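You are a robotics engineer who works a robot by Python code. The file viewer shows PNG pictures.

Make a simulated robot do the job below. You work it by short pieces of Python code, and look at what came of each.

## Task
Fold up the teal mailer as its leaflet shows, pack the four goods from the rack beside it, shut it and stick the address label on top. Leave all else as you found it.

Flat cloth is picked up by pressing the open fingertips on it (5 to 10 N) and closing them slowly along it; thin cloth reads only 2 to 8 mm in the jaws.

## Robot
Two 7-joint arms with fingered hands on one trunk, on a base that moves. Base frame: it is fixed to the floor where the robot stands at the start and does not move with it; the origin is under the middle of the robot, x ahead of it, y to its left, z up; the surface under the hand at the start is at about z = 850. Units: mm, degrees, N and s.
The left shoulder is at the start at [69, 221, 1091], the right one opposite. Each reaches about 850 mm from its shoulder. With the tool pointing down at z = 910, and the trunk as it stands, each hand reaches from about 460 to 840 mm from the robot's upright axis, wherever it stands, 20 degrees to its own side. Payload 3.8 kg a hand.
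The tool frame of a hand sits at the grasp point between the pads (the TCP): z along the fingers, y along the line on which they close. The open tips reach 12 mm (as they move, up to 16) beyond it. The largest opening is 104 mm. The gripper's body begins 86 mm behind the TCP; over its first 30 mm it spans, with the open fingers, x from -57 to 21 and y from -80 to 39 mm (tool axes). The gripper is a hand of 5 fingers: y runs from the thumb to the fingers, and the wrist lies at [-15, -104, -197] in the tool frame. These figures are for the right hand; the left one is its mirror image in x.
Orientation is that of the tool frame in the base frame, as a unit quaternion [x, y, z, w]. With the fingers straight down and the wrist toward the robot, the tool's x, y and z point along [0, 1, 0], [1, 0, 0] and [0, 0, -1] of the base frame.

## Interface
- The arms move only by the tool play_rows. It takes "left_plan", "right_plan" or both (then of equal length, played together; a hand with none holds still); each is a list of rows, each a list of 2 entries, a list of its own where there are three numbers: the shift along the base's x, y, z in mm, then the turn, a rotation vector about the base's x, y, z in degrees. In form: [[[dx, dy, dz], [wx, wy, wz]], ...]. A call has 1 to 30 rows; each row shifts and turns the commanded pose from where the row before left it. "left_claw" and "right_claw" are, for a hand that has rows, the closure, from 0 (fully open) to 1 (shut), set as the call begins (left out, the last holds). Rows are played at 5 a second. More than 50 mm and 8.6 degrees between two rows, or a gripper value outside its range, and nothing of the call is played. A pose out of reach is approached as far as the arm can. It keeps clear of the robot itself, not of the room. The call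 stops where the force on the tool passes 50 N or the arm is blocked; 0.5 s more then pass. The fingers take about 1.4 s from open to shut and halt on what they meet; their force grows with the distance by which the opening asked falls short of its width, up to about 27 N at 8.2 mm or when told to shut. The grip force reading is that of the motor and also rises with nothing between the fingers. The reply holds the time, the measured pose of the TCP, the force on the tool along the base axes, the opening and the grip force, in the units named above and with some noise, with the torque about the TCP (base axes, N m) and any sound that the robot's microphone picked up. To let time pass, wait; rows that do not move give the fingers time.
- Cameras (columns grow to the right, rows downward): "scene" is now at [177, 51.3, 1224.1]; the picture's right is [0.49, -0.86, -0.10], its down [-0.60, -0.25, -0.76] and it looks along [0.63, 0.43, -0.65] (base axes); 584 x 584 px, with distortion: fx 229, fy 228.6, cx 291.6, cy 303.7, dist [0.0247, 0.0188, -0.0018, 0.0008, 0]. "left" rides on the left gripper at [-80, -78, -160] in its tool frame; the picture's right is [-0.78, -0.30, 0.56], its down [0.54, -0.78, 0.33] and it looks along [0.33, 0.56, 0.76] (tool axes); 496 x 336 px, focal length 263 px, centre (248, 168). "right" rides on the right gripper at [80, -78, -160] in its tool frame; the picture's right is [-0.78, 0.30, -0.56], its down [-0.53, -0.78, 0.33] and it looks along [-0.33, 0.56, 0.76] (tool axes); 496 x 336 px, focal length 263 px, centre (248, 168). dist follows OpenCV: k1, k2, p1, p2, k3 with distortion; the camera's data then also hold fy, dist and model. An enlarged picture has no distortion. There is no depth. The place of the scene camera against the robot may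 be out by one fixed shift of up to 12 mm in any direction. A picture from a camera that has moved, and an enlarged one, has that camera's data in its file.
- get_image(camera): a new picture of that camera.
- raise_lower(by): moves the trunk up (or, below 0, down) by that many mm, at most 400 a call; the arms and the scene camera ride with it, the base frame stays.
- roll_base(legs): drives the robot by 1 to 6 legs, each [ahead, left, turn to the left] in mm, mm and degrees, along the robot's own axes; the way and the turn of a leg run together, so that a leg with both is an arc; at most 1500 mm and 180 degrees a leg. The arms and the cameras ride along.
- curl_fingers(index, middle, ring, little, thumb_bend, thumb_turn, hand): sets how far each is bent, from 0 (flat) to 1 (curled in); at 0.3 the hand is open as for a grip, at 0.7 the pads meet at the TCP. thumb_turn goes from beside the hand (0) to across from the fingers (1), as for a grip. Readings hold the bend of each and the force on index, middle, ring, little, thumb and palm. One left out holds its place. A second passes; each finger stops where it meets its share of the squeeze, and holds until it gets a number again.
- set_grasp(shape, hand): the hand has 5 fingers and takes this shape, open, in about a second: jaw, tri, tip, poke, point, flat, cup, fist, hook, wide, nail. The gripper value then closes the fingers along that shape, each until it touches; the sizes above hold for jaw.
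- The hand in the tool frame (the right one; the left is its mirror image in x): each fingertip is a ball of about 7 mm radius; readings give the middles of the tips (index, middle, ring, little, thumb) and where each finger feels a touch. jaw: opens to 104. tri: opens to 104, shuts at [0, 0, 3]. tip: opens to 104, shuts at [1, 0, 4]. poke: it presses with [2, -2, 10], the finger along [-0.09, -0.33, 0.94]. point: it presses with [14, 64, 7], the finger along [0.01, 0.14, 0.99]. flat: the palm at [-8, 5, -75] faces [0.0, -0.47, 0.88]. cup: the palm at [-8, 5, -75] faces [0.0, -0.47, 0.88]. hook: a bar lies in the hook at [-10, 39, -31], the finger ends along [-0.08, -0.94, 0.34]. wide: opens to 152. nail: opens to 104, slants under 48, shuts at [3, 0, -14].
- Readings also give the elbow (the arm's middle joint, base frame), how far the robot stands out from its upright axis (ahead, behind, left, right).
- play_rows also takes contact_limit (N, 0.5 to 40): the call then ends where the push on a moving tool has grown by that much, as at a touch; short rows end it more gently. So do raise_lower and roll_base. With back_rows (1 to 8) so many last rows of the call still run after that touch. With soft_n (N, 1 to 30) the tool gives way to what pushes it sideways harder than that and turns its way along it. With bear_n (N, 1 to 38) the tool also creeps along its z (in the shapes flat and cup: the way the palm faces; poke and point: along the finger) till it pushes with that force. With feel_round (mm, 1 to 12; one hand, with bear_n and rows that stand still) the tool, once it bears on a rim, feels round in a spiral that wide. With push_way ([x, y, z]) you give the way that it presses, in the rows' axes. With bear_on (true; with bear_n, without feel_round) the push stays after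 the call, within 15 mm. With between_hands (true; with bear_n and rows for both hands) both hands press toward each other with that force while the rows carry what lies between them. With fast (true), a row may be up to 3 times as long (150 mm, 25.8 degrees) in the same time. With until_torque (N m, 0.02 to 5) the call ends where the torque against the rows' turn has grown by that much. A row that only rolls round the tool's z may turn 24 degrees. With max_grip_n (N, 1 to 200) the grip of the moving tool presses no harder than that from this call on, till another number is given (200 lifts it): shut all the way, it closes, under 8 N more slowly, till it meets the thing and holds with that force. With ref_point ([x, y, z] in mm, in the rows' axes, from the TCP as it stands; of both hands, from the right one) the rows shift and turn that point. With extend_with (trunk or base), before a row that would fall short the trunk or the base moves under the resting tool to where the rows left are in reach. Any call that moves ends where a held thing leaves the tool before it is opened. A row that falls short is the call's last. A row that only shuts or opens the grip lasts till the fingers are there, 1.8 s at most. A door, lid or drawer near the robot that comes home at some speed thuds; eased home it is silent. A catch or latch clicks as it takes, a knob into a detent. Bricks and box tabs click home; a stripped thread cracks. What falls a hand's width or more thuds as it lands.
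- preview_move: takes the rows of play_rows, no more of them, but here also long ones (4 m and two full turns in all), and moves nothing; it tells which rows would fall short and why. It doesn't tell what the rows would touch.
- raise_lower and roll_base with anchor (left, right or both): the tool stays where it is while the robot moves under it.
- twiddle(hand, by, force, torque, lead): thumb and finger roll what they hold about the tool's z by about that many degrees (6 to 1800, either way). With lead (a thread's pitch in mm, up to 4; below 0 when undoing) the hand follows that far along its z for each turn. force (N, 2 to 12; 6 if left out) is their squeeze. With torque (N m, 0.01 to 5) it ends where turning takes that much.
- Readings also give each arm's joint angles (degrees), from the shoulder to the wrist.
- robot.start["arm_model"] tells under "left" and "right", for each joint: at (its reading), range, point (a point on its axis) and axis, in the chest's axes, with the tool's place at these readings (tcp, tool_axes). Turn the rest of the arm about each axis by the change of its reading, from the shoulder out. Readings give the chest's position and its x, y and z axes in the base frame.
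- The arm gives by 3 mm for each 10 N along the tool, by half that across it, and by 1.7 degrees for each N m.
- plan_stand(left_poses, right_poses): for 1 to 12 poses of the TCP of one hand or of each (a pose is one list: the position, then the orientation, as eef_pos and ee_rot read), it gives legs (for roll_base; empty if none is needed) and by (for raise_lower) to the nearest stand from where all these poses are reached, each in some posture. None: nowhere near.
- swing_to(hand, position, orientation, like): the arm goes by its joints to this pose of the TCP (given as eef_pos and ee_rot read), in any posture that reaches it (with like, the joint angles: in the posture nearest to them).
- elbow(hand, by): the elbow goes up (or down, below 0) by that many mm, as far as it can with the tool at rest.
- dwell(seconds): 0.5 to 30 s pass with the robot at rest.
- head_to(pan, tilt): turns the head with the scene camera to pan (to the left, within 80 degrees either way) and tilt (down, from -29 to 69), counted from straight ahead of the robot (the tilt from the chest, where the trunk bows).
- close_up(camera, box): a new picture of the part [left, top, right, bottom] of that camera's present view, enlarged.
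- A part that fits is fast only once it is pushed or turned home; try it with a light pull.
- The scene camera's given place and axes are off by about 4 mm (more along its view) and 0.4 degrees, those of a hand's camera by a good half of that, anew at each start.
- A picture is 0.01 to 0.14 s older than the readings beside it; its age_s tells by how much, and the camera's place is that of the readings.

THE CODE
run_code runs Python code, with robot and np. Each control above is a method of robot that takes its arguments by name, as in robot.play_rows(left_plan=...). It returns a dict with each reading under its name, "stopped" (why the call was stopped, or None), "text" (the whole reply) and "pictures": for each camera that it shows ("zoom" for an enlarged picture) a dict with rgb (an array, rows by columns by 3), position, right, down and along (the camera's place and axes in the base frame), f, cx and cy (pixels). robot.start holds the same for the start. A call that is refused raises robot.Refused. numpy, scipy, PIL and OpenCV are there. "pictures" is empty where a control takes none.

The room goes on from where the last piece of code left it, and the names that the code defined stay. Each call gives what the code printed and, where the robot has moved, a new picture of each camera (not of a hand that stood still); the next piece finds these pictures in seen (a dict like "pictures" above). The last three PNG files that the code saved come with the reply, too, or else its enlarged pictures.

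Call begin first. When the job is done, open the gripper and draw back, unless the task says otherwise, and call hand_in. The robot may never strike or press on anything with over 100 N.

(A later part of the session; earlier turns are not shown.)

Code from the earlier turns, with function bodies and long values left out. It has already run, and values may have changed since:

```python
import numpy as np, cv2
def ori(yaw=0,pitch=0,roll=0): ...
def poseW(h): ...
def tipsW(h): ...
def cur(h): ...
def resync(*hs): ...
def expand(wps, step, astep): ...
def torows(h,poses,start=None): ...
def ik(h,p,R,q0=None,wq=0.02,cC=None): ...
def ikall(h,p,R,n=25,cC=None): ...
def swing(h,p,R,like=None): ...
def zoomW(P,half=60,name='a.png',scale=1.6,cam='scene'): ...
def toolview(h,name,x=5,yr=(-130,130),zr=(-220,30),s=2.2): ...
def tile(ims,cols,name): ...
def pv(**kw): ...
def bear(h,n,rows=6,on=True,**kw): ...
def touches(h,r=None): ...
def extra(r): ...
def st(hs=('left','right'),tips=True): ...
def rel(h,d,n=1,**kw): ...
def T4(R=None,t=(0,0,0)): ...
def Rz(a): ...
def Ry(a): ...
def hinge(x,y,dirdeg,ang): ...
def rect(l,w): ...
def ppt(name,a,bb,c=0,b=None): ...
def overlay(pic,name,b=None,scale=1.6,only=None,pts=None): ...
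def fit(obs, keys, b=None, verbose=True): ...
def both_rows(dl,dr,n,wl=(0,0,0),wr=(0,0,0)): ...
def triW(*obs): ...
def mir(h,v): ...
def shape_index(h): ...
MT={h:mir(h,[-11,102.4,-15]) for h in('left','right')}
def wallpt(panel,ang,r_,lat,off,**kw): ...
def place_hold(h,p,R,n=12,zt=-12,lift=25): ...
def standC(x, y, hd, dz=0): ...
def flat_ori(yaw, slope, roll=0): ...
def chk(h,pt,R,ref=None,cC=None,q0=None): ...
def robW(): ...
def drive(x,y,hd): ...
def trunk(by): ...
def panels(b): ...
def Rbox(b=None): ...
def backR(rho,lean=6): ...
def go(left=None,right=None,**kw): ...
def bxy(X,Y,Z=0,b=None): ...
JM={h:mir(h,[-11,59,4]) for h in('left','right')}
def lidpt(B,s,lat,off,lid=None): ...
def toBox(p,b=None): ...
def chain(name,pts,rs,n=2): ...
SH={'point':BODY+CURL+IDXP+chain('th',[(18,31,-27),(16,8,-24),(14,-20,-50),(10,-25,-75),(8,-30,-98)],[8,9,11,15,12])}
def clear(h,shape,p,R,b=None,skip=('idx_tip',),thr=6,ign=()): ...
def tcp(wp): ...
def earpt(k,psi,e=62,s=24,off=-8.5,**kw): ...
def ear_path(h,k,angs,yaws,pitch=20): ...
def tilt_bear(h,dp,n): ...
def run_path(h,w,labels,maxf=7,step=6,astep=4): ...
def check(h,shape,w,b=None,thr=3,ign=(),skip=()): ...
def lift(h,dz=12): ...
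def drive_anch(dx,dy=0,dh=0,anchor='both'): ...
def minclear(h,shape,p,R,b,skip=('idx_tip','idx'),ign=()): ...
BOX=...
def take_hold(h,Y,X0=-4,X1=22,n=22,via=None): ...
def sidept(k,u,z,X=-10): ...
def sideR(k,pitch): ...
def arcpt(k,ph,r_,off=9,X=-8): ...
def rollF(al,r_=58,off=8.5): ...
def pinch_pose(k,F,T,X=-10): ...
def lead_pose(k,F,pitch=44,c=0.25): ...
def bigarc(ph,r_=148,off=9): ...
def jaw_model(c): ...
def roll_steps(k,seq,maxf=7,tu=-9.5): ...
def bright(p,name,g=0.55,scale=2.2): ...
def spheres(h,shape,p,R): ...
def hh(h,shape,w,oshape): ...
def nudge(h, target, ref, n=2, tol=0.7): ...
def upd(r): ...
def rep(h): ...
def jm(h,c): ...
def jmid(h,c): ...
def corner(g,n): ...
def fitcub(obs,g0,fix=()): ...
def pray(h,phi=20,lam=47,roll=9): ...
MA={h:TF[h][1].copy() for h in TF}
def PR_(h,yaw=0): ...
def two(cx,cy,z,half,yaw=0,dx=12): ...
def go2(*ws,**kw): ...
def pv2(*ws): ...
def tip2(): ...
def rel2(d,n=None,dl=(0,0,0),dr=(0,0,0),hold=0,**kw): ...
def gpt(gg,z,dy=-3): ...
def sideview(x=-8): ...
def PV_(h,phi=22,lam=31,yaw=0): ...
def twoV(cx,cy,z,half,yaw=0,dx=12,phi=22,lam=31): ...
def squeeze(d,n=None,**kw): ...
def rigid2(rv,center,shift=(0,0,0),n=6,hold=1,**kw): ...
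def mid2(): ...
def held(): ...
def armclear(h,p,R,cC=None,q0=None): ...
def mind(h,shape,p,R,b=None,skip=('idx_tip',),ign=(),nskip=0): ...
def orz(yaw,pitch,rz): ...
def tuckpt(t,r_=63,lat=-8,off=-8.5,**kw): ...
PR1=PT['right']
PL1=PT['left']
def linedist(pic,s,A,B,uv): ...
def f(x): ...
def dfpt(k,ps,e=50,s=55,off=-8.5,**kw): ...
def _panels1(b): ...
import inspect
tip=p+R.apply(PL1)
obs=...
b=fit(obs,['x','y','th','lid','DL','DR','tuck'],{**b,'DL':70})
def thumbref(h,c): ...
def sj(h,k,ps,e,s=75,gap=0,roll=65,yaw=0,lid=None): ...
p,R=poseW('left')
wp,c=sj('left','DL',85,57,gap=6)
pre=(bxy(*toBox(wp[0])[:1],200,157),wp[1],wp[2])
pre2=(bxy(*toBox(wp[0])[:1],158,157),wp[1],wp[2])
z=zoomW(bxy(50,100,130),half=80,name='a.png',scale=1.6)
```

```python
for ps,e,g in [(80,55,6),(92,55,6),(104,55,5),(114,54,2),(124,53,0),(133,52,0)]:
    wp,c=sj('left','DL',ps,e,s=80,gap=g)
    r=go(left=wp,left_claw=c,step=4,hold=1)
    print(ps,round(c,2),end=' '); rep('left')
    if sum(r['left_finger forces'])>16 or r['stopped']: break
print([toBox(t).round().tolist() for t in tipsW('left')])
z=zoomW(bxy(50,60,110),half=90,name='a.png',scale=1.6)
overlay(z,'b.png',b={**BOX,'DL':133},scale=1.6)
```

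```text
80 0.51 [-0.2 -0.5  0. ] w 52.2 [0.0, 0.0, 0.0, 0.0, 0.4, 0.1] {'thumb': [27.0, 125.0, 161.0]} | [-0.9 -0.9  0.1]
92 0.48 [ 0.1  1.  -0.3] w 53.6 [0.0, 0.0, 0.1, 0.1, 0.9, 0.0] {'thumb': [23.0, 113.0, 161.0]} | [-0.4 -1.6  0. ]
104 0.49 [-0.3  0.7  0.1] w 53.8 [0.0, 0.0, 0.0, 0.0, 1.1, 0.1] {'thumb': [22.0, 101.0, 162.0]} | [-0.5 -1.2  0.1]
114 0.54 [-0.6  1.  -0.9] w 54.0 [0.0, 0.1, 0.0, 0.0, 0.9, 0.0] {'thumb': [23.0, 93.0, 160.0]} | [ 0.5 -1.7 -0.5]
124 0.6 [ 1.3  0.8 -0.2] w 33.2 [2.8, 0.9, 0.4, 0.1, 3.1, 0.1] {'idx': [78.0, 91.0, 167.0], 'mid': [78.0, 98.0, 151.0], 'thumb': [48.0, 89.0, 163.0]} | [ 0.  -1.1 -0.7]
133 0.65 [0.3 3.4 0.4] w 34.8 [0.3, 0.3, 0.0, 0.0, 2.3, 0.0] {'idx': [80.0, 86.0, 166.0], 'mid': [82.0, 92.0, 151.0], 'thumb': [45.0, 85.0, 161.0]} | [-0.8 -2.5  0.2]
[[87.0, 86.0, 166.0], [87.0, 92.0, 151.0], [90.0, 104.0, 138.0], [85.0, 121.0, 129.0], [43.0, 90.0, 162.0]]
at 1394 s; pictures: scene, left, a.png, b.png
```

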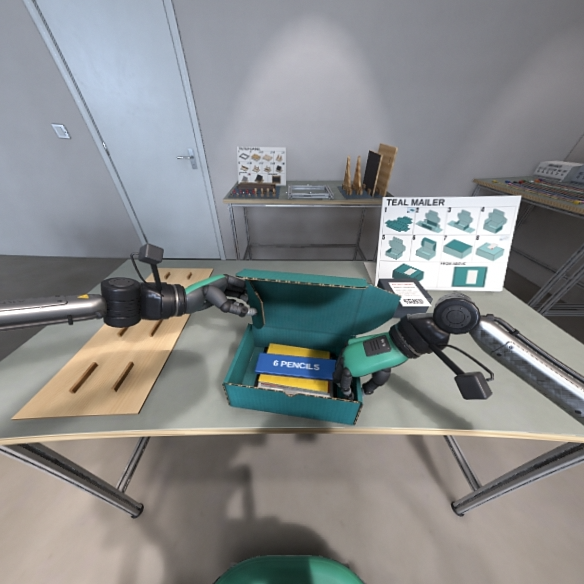

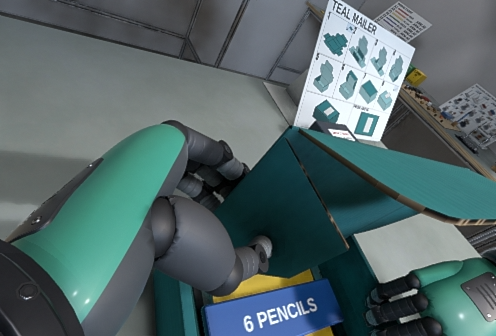

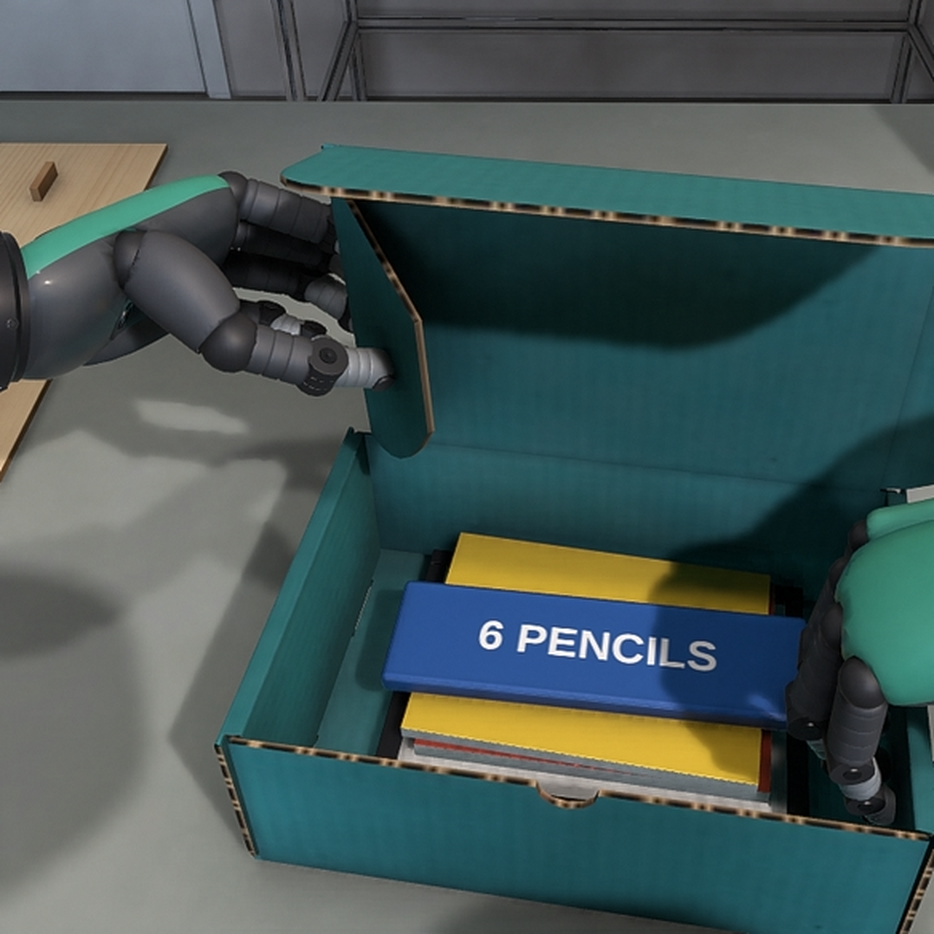

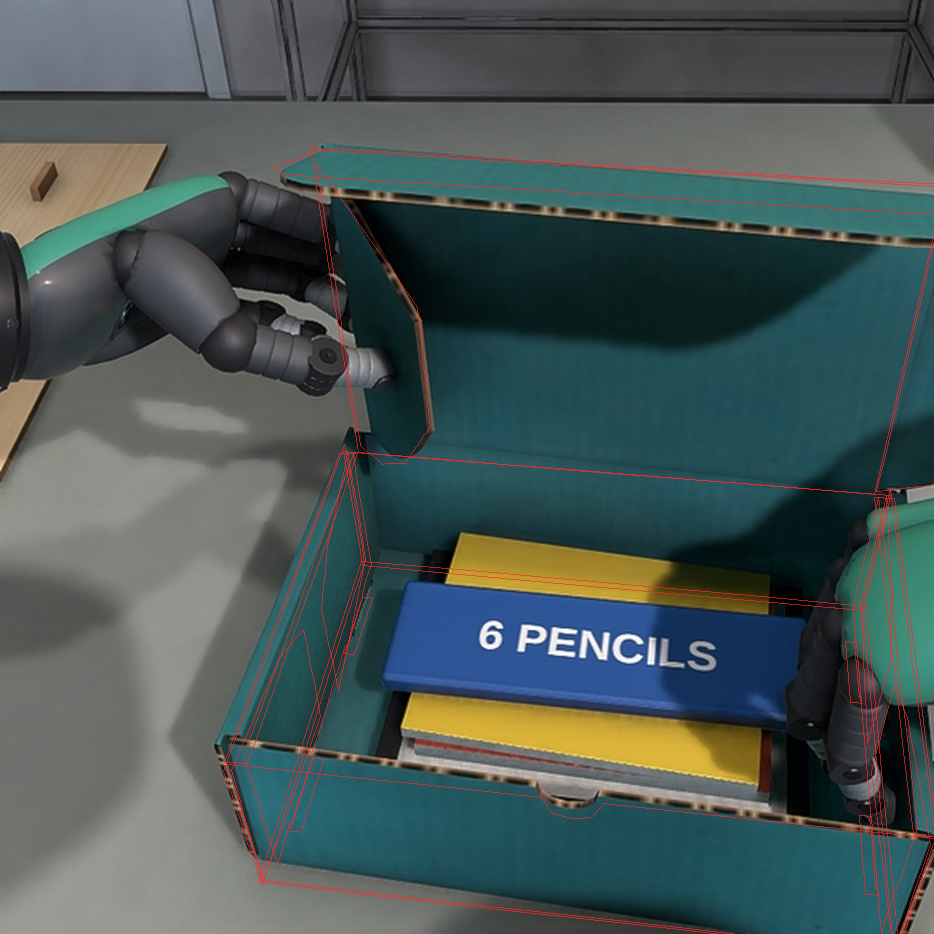

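```python
obs=[(z,1.6,[('F',0,-124,0,258,858),('F',80.5,-124,1.5,230,740),('F',80.5,124,1.5,927,838),('F',69,0,1.5,567,805),('lid',160.5,117,1.5,324,147),('DL',71,-127,1.5,418,320),('DL',71,-68,1.5,431,430),('tuck',77,94,0,325,188)])]
b=fit(obs,['x','y','th','lid','DL'],{**BOX,'DL':130}); 
print(toBox(touches('left')['thumb'],b))
if b['DL']<133:
    d=min(6,(136-b['DL'])*0.9)
    r=rel('left',Rbox().apply([1,-d,0]),n=3); rep('left')
    z=zoomW(bxy(50,60,110),half=90,name='a.png',scale=1.6)
```

```text
{'x': -77.6, 'y': -1.1, 'th': -9.1, 'lid': 3.0, 'DL': 129.5} res px [  7.  -0.   3.  -3.   3.   4.   1.   1.   2.   1.  -1.  -3.   0.   0. -12.  -2.]
[ 36.2  88.5 160.7]
[ 1.6  4.4 -0.2] w 35.4 [0.9, 0.5, 0.2, 0.0, 2.8, 0.1] {'idx': [83.0, 80.0, 166.0], 'mid': [83.0, 87.0, 151.0], 'thumb': [48.0, 79.0, 160.0]} | [-0.7 -1.9 -0.5]
at 1395 s; pictures: scene, left, a.png
```

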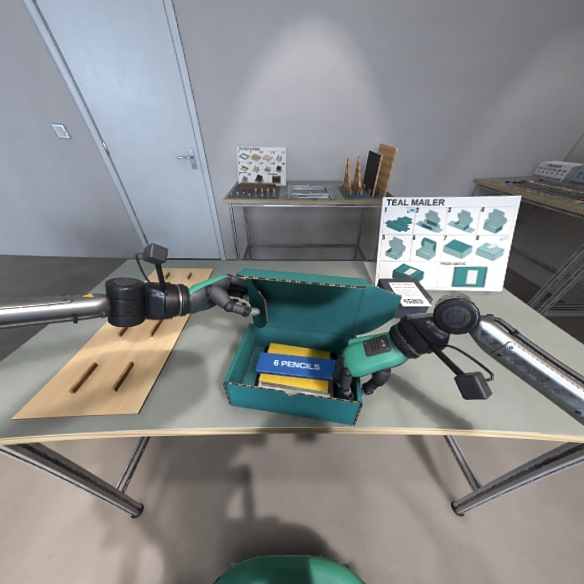

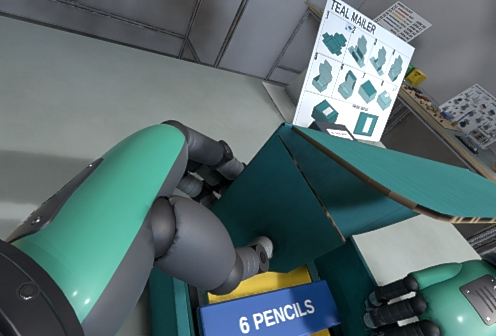

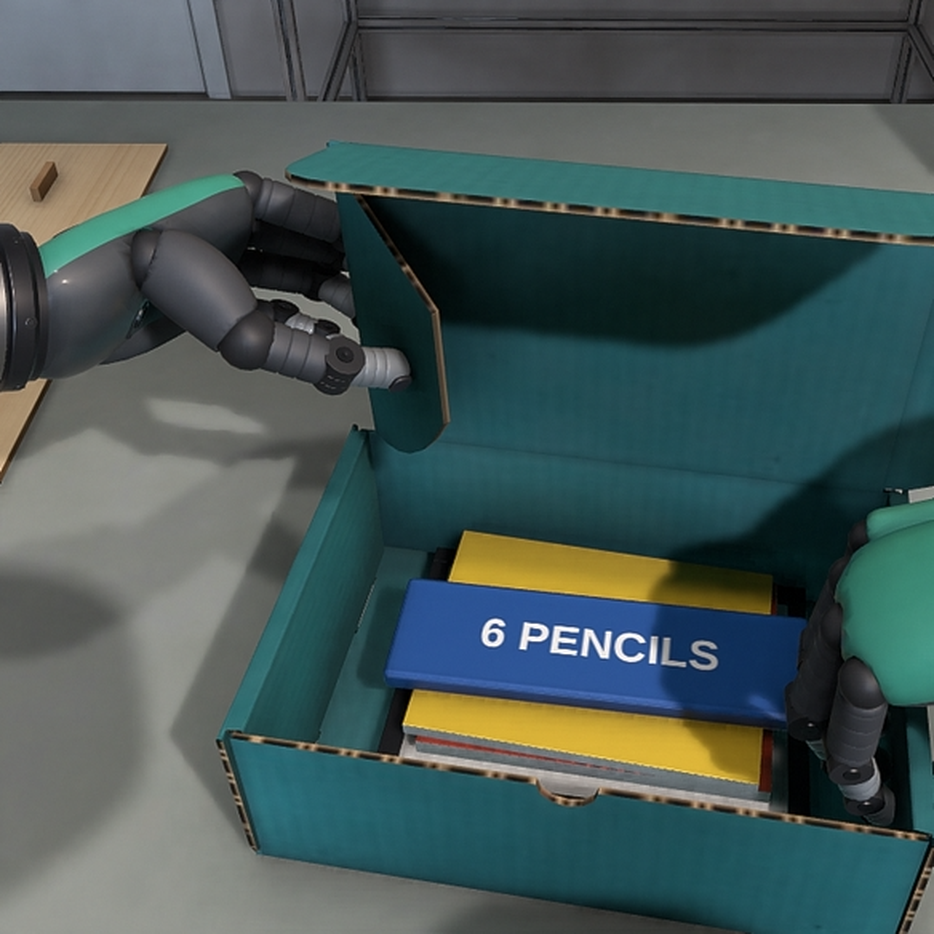

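```python
r=rel('left',Rbox().apply([0.5,-3,0]),n=2); rep('left')
z=zoomW(bxy(50,60,110),half=90,name='c.png',scale=1.6)
BOX.update({k:b[k] for k in ['x','y','th','lid']})
r=rel('left',Rbox().apply([0,24,0]),n=5,left_claw=0.55); rep('left')
r=rel('left',Rbox().apply([2,70,0]),n=7); rep('left')
z=zoomW(bxy(40,0,90),half=110,name='a.png',scale=1.6)
```

```text
[ 2.2  3.9 -0.7] w 35.7 [1.6, 0.5, 0.4, 0.0, 2.7, 0.0] {'idx': [82.0, 78.0, 166.0], 'mid': [85.0, 85.0, 152.0], 'ring': [87.0, 94.0, 138.0], 'thumb': [51.0, 79.0, 162.0]} | [-0.7 -3.1  0.3]
[-0.9 -0.2  0.5] w 48.8 [0.1, 0.0, 0.0, 0.1, 0.5, 0.0] {'thumb': [21.0, 96.0, 162.0]} | [-0.9 -1.8  0.3]
[-0.2  0.6  0.2] w 46.5 [0.1, 0.1, 0.0, 0.0, 0.1, 0.1] {} | [0.3 0.3 0.3]
at 1399 s; pictures: scene, left, c.png, a.png
```

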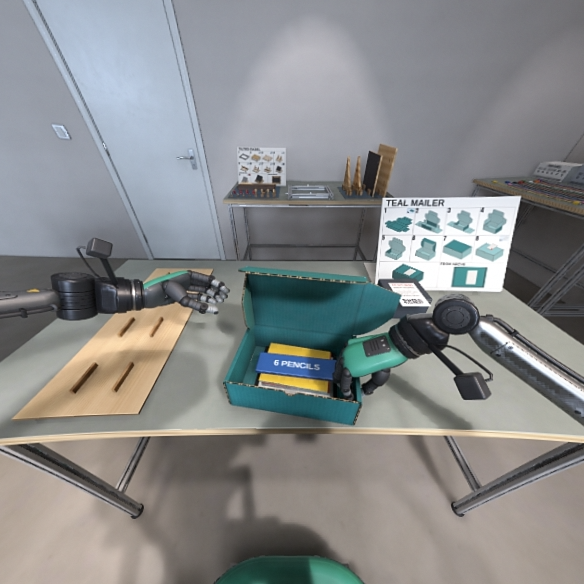

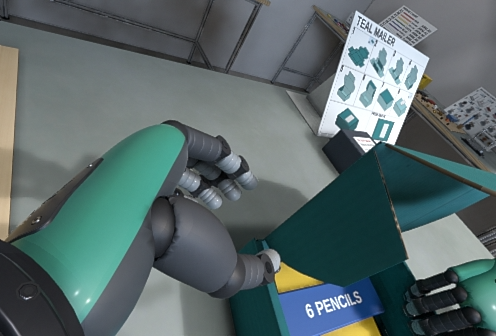

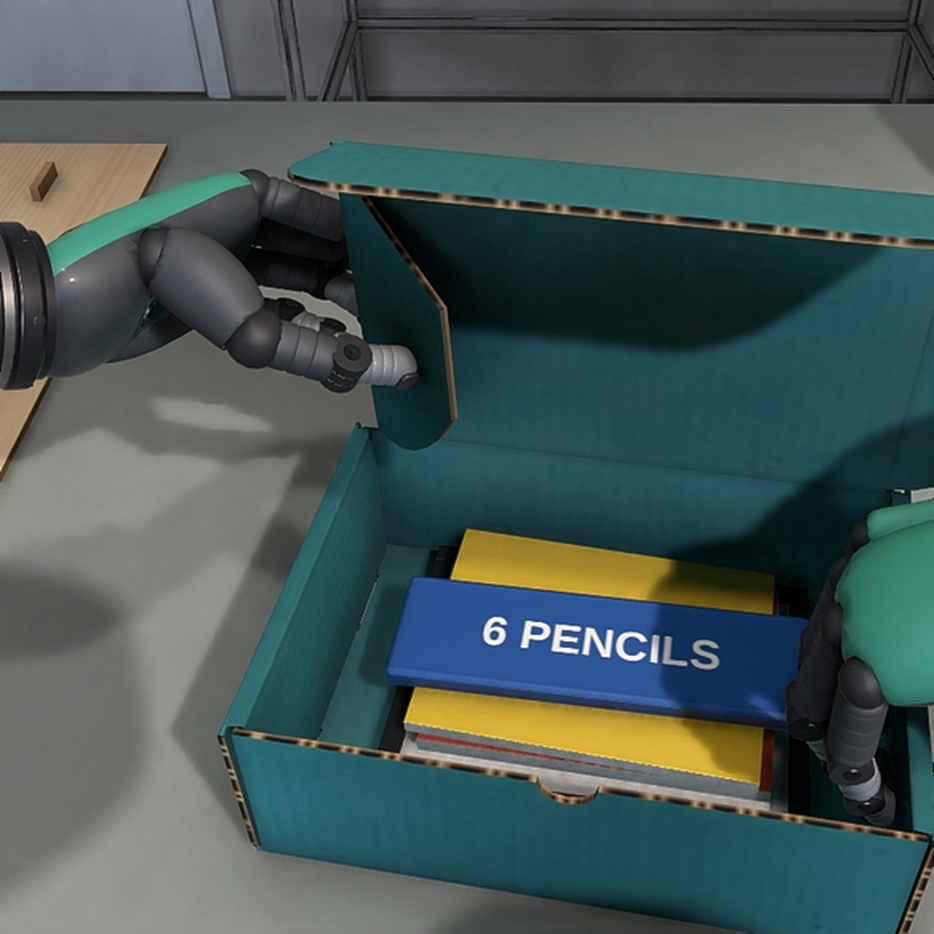

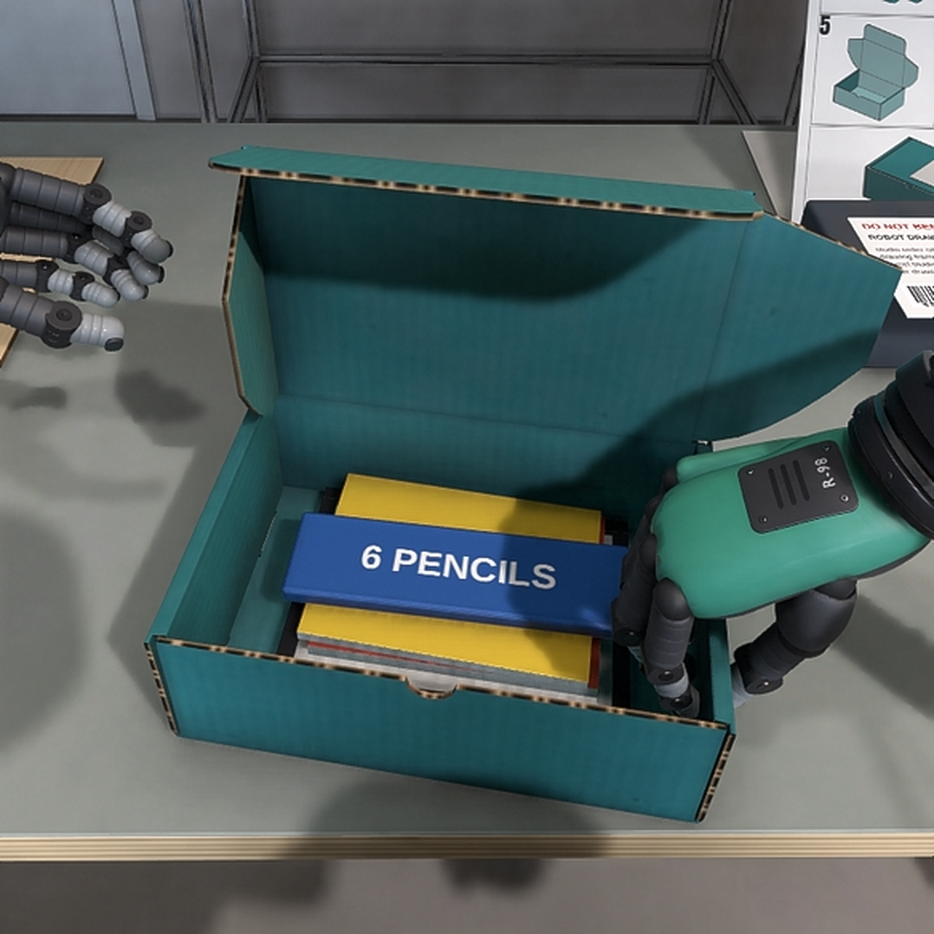

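```python
obs=[(z,1.6,[('F',0,-124,0,180,735),('F',0,124,0,697,821),('F',80.5,-124,1.5,157,638),('F',80.5,124,1.5,728,727),('lid',160.5,117,1.5,243,148),('lid',160.5,-117,1.5,753,193),('DL',71,-127,1.5,226,298),('DL',71,-68,1.5,242,397),('DR',71,127,1.5,901,268),('tuck',77,94,0,242,169),('tuck',77,-94,0,742,213)])]
b=fit(obs,['x','y','th','lid','DL','DR','tuck'],{**BOX,'DL':94}); BOX.update(b)
RP=Rbox()*ori(-90,0)
p,R=poseW('left')
w=[(bxy(-30,215,175),R),(bxy(-58,170,150),RP),(bxy(-58,123.5,125),RP),(bxy(-58,123.5,58),RP)]
SH['j7']=jaw_model(0.7)
check('left','j7',w); pv(left=w)
print(toBox(poseW('right')[0]),[toBox(t).round().tolist() for t in tipsW('right')])
```

```text
{'x': -75.2, 'y': -2.6, 'th': -9.5, 'lid': 0.2, 'DL': 97.1, 'DR': -3.1, 'tuck': 64.9} res px [  7.   2.   0.   2.   5.   0.   1.  -0.   1.   1.   6.   1.  -0.  -0.   1.  -2.   4.  -2.  -7.  -1. -14.  -1.]
CHK 41 {}
PV 19 rows: every row is in reach
[ -50.6 -121.8   57. ] [[-59.0, -114.0, 52.0], [-40.0, -112.0, 54.0], [-23.0, -111.0, 57.0], [-8.0, -111.0, 70.0], [-50.0, -132.0, 54.0]]
at 1399 s; pictures: scene
```

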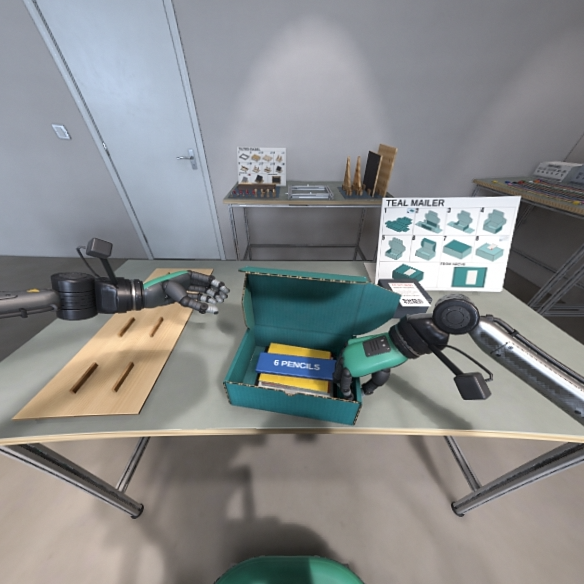

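```python
go(left=w[:3],left_claw=0.7,step=20)
r=go(left=w[3],step=8,contact_limit=5); rep('left')
print([toBox(t).round().tolist() for t in tipsW('left')])
st('left',tips=False)
z=zoomW(bxy(0,60,80),half=90,name='a.png',scale=1.6)
```

```text
[-0.  -0.1  0.8] w 30.8 [0.0, 0.1, 0.0, 0.0, 0.1, 0.0] {} | [ 0.4  0.4 -0.5]
[[-62.0, 103.0, 55.0], [-46.0, 101.0, 55.0], [-28.0, 101.0, 59.0], [-13.0, 98.0, 71.0], [-57.0, 147.0, 56.0]]
t 1407.8 
  left p [-110.2  129.5   59.1] ypr [-99.5   0.1  -0.2] F [-0.  -0.1  0.8] w 30.8 ff [0.0, 0.1, 0.0, 0.0, 0.1, 0.0] q [109, 54, -119, 107, -52, 50, 112]
at 1408 s; pictures: scene, left, a.png
```

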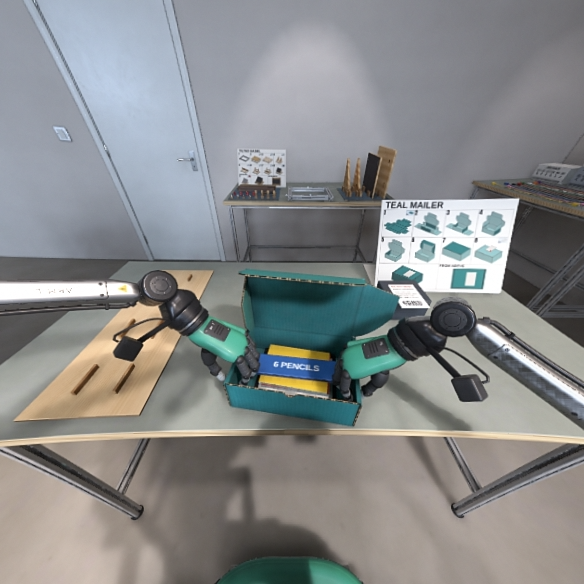

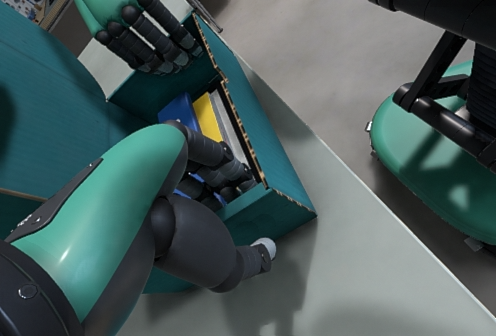

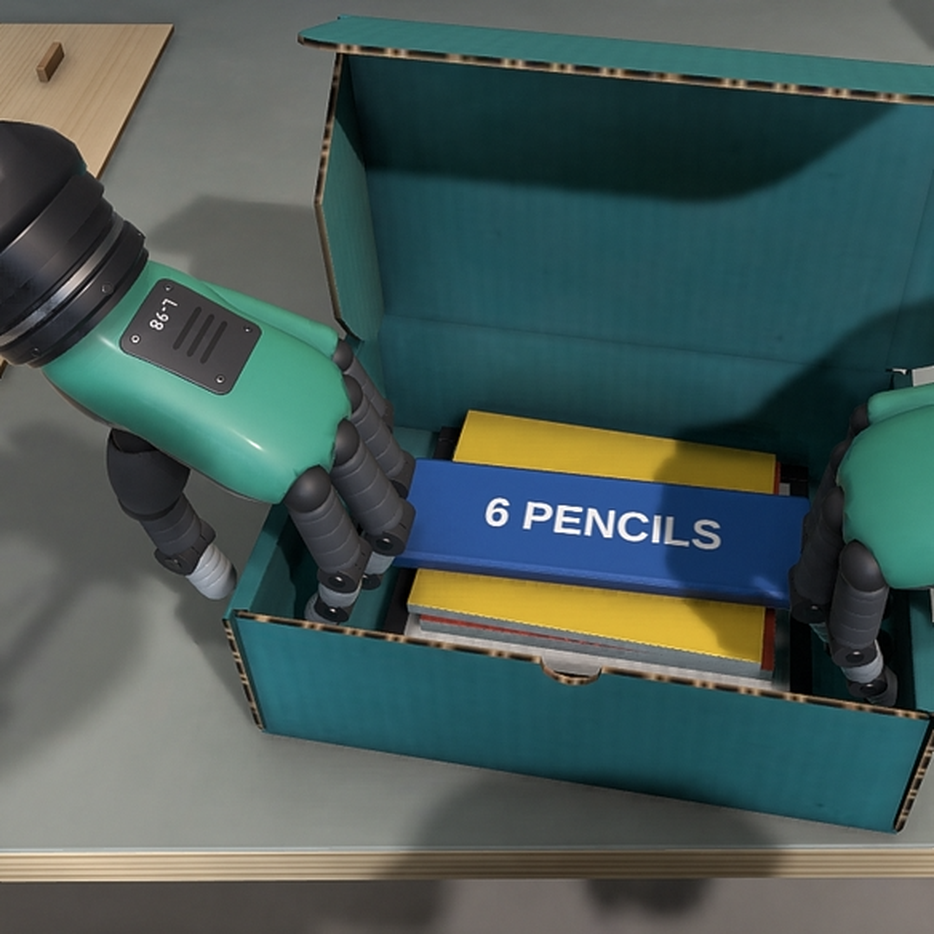

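```python
r=go(left=(poseW('left')[0]+Rbox().apply([0,-1,-1]),RP),left_claw=1,max_grip_n=14,hold=5); rep('left')
pl=toBox(poseW('left')[0]); pr=toBox(poseW('right')[0]); print(pl,pr)
nb={**BOX,'x':-80,'y':10,'th':0}
L=[];Rr=[]
for f in np.linspace(0,1,5)[1:]:
    bb={**BOX,**{k:BOX[k]+f*(nb[k]-BOX[k]) for k in('x','y','th')}}
    L.append((bxy(*pl,b=bb),Rbox(bb)*ori(-90,0))); Rr.append((bxy(*pr,b=bb),ori(87.3+f*2.7,0)))
r=go(left=L,right=Rr,step=4,hold=1); BOX.update(nb); rep('left'); rep('right')
z=zoomW(bxy(30,0,90),half=115,name='a.png',scale=1.6)
overlay(z,'b.png',scale=1.6)
```

```text
[-0.8 -3.4  0.3] w 5.4 [7.4, 2.8, 2.8, 2.2, 11.6, 0.1] {'idx': [-61.0, 117.0, 55.0], 'mid': [-44.0, 119.0, 57.0], 'ring': [-29.0, 118.0, 59.0], 'lit': [-14.0, 118.0, 71.0], 'thumb': [-55.0, 128.0, 58.0]} | [1.1 1.5 1. ]
[-55.8 122.8  59.5] [ -50.9 -120.8   56.6]
[ 0.4 -1.3 -2.3] w 3.9 [7.5, 2.7, 1.9, 1.8, 12.6, 0.1] {'idx': [-61.0, 118.0, 55.0], 'mid': [-44.0, 118.0, 56.0], 'ring': [-27.0, 118.0, 58.0], 'lit': [-11.0, 117.0, 71.0], 'thumb': [-54.0, 128.0, 55.0]} | [-1.8  1.6  0.5]
[-1.8  1.6  0.5] w 4.3 [6.7, 3.3, 2.7, 2.6, 13.9, 0.1] {'idx': [-57.0, -117.0, 51.0], 'mid': [-42.0, -117.0, 52.0], 'ring': [-24.0, -117.0, 55.0], 'lit': [-9.0, -118.0, 68.0], 'thumb': [-52.0, -128.0, 53.0]} | [ 0.4 -1.3 -2.3]
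at 1411 s; pictures: scene, right, left, a.png, b.png
```

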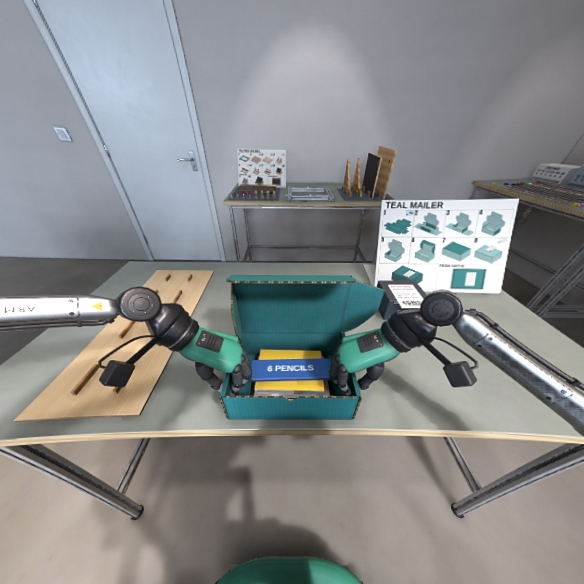

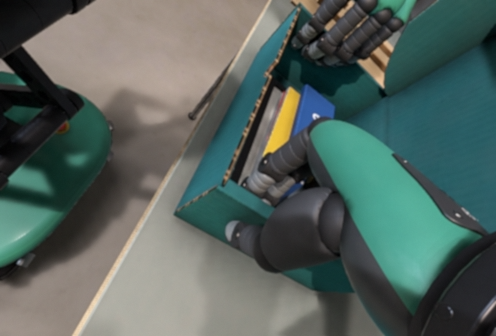

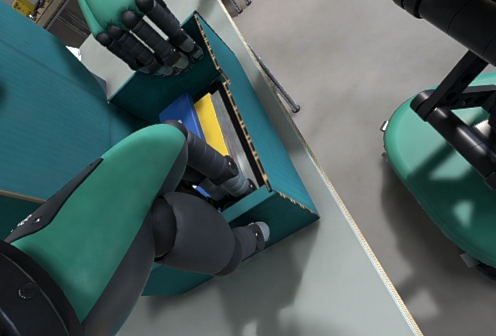

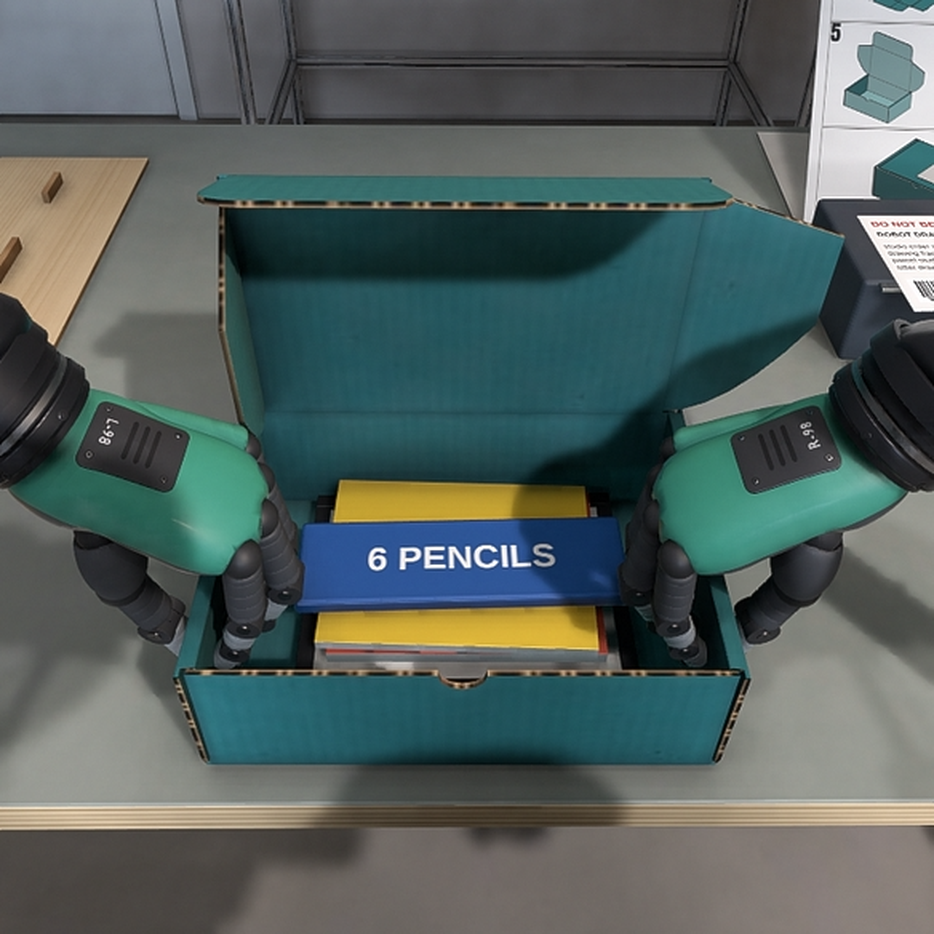

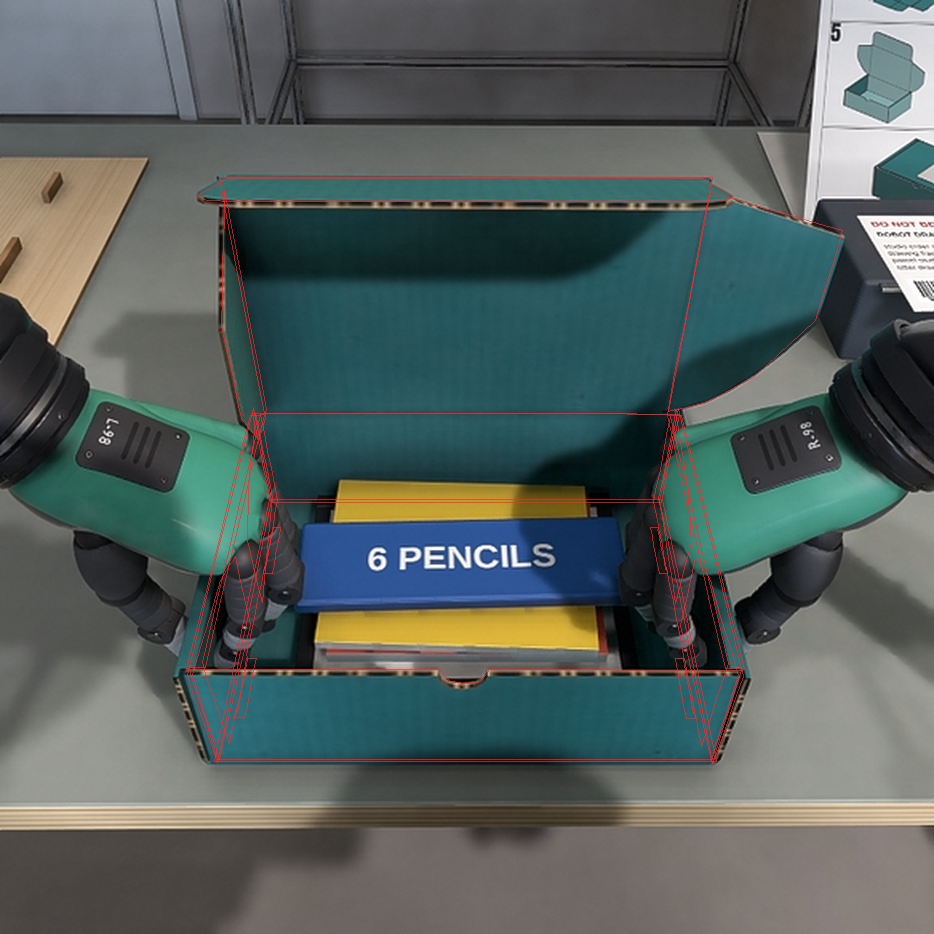

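```python
p,R=poseW('right')
go(right=(p,R),right_claw=0.72,max_grip_n=200,hold=4)
r=go(right=(p+[0,0,62],R),step=12); rep('right')
r=go(right=(p+[-5,-90,95],R),step=20); rep('right')
upd(robot.set_grasp(shape='point',hand='right'))
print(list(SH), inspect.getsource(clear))
for yaw in (91,100,110):
  RDr=Rbox()*ori(yaw,22)
  for ps in (0,30,60,90):
    P=dfpt('DR',ps,e=48,s=58); 
    print(yaw,ps,clear('right','point',P-RDr.apply(PR1),RDr,b={**BOX,'DR':ps},thr=8))
```

```text
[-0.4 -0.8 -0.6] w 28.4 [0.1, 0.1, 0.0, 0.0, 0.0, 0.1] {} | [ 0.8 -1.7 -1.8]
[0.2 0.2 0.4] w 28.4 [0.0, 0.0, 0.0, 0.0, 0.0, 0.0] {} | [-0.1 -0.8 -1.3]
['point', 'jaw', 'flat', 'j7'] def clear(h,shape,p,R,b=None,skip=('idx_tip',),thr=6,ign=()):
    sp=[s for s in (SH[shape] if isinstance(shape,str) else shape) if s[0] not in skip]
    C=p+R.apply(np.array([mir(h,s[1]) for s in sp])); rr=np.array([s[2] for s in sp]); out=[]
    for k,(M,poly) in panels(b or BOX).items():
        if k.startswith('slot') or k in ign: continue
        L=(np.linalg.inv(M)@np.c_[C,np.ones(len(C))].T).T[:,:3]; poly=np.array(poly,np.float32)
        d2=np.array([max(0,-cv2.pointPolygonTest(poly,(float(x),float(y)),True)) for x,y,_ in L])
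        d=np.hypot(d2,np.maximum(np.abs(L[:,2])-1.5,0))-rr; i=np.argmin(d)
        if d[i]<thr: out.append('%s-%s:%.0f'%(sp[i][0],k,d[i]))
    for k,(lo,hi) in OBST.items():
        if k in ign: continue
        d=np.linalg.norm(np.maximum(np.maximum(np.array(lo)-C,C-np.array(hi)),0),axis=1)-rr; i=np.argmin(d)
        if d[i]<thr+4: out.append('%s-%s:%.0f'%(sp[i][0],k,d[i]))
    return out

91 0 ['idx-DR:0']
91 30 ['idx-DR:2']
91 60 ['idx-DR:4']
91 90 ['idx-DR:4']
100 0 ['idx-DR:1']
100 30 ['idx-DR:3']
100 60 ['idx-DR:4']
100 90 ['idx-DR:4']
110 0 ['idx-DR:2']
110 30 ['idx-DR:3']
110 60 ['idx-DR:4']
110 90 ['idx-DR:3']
at 1418 s; pictures: scene, right
```

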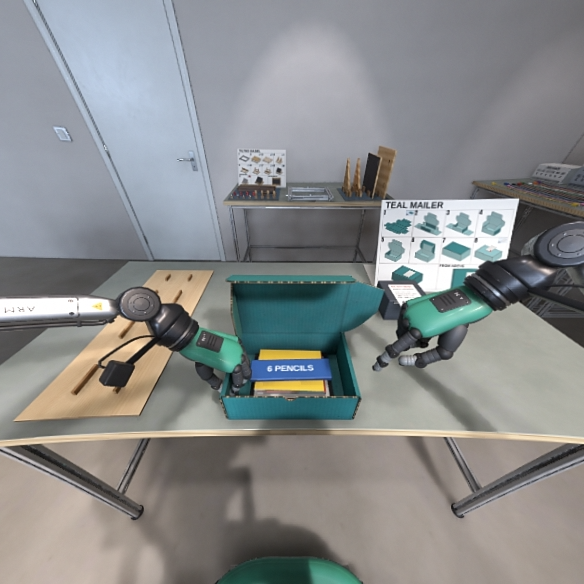

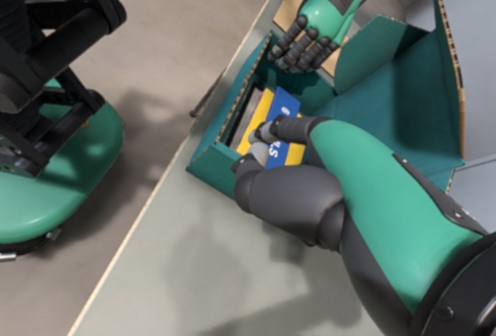

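```python
RDr=Rbox()*ori(93,22)
P0=toBox(dfpt('DR',0,e=46,s=56,off=-20)); print(P0)
w=[(bxy(-40,-215,140),RDr,PR1),(bxy(P0[0],-215,P0[2]),RDr,PR1),(bxy(*P0),RDr,PR1)]
c=check('right','point',w,thr=6); ok=pv(right=w)
if ok and all(v[0]>2 for v in c.values()):
    go(right=w,step=20); rep('right')
    T=[(0,0),(10,4),(22,7),(35,8),(50,8),(65,7),(80,6),(93,5)]
    ww=[(dfpt('DR',t,e=46,s=56,lid=l),RDr,PR1) for t,l in T]
    run_path('right',ww,[str(t) for t in T],maxf=9,step=5)
z=zoomW(bxy(40,-20,90),half=115,name='a.png',scale=1.6)
overlay(z,'b.png',b={**BOX,'DR':93,'lid':5},scale=1.6)
```

```text
[ 101.8 -163.5  138.1]
CHK 24 {}
PV 8 rows: every row is in reach
[0.5 0.4 0.9] w 0.0 [0.0, 0.0, 0.0, 0.0, 0.0, 0.0] {} | [-0.3  0.3 -1.1]
(0, 0) [0.2 0.6 0.1] [0.1, 0.1, 0.0, 0.0, 0.0, 0.0] {} | [ 0.1 -0.8 -1. ]
(10, 4) [ 0.7 -0.4 -1.1] [0.6, 0.1, 0.0, 0.0, 0.1, 0.0] {'idx': [74.0, -166.0, 137.0]} | [-0.4 -0.7 -1.3]
(22, 7) [ 1.1 -0.2  0.2] [2.1, 0.0, 0.0, 0.0, 0.1, 0.0] {'idx': [62.0, -160.0, 134.0]} | [-0.7  1.2 -1.7]
(35, 8) [ 2.3 -1.5 -0.2] [2.9, 0.0, 0.0, 0.0, 0.1, 0.0] {'idx': [52.0, -154.0, 131.0]} | [-2.6  2.9 -0.3]
(50, 8) [ 2.5 -2.6  0.9] [4.0, 0.0, 0.1, 0.1, 0.0, 0.0] {'idx': [43.0, -149.0, 130.0]} | [-3.3  2.6 -0.1]
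(65, 7) [ 1.1 -3.2 -0.7] [3.6, 0.1, 0.1, 0.0, 0.1, 0.0] {'idx': [33.0, -140.0, 128.0]} | [-2.8  3.1 -0.3]
(80, 6) [ 2.4 -2.3 -1. ] [3.2, 0.1, 0.0, 0.0, 0.0, 0.0] {'idx': [30.0, -128.0, 129.0]} | [-1.6  3.4 -0.3]
(93, 5) [ 0.7 -4.  -1.1] [3.5, 0.0, 0.0, 0.1, 0.0, 0.1] {'idx': [38.0, -117.0, 130.0]} | [-1.   3.4  0.5]
at 1430 s; pictures: scene, right, a.png, b.png
```

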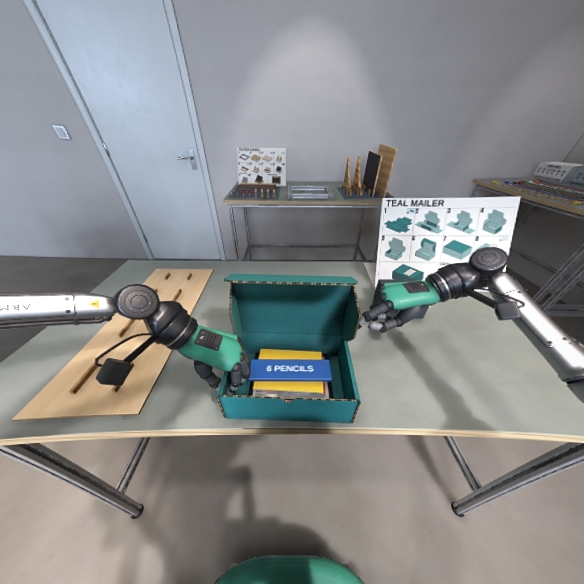

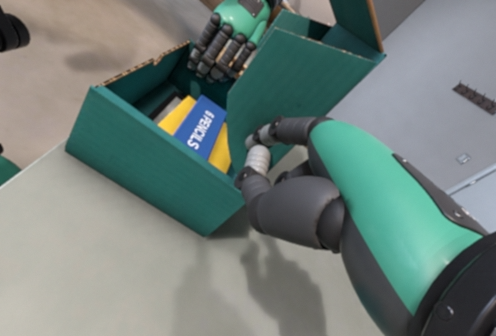

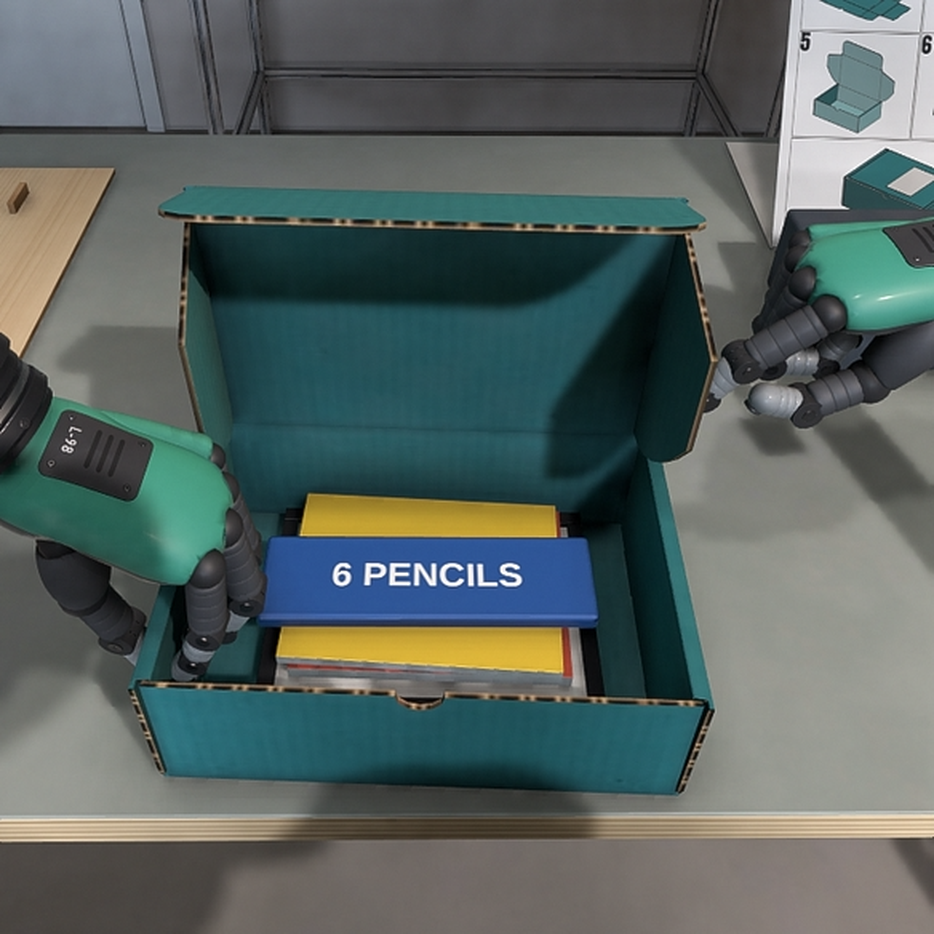

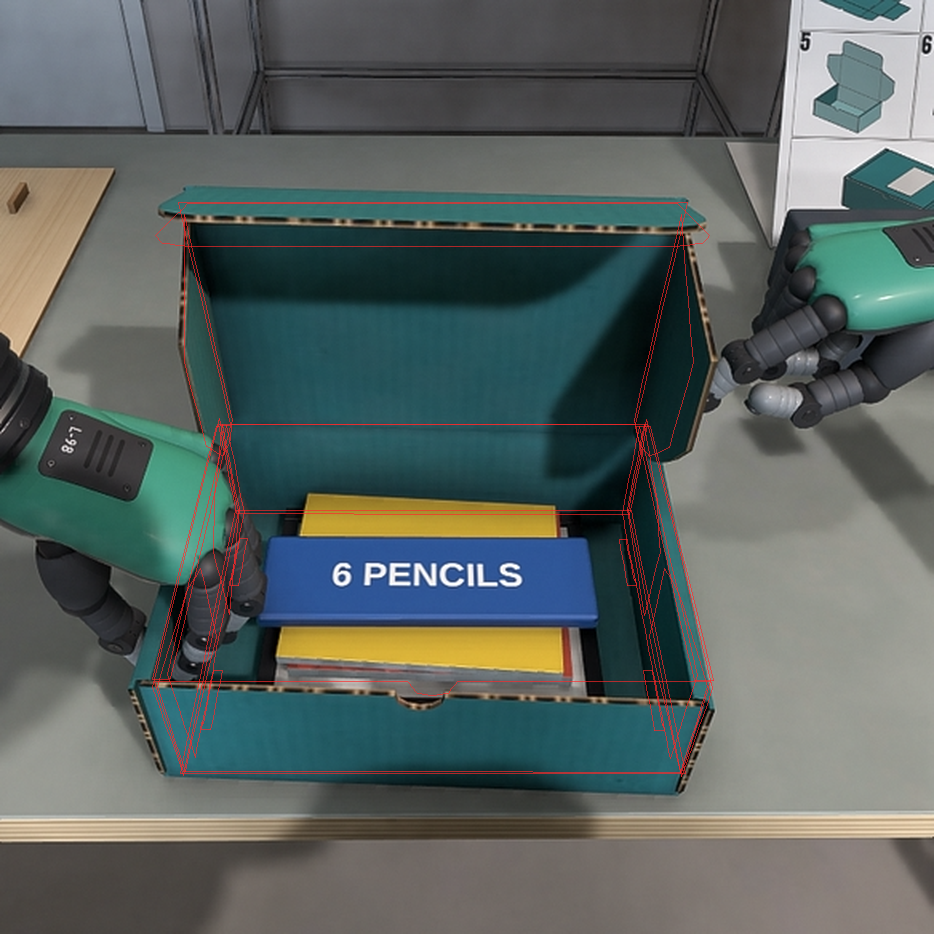

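```python
T=[(104,4),(114,2),(122,1)]
ww=[(dfpt('DR',t,e=46,s=56,lid=l),RDr,PR1) for t,l in T]
run_path('right',ww,[str(t) for t in T],maxf=9,step=5)
p,R=poseW('right'); tip=p+R.apply(PR1)
go(right=(tip+[-8,-35,0],R,PR1),step=5)
go(right=(tip+[-12,-125,25],R,PR1),step=15)
upd(robot.set_grasp(shape='jaw',hand='right'))
z=zoomW(bxy(40,-20,90),half=115,name='a.png',scale=1.6)
```

```text
(104, 4) [-0.4 -2.1 -0.2] [2.0, 0.0, 0.0, 0.0, 0.0, 0.1] {'idx': [36.0, -106.0, 133.0]} | [ 0.1  2.5 -0.4]
(114, 2) [-0.5 -1.9  0.5] [1.8, 0.1, 0.1, 0.0, 0.0, 0.0] {'idx': [38.0, -99.0, 134.0]} | [-0.9  1.6 -0.1]
(122, 1) [ 0.4 -1.3 -0.4] [1.9, 0.0, 0.0, 0.0, 0.1, 0.0] {'idx': [44.0, -95.0, 135.0]} | [-0.2  0.3 -0.1]
at 1437 s; pictures: scene, right, a.png
```

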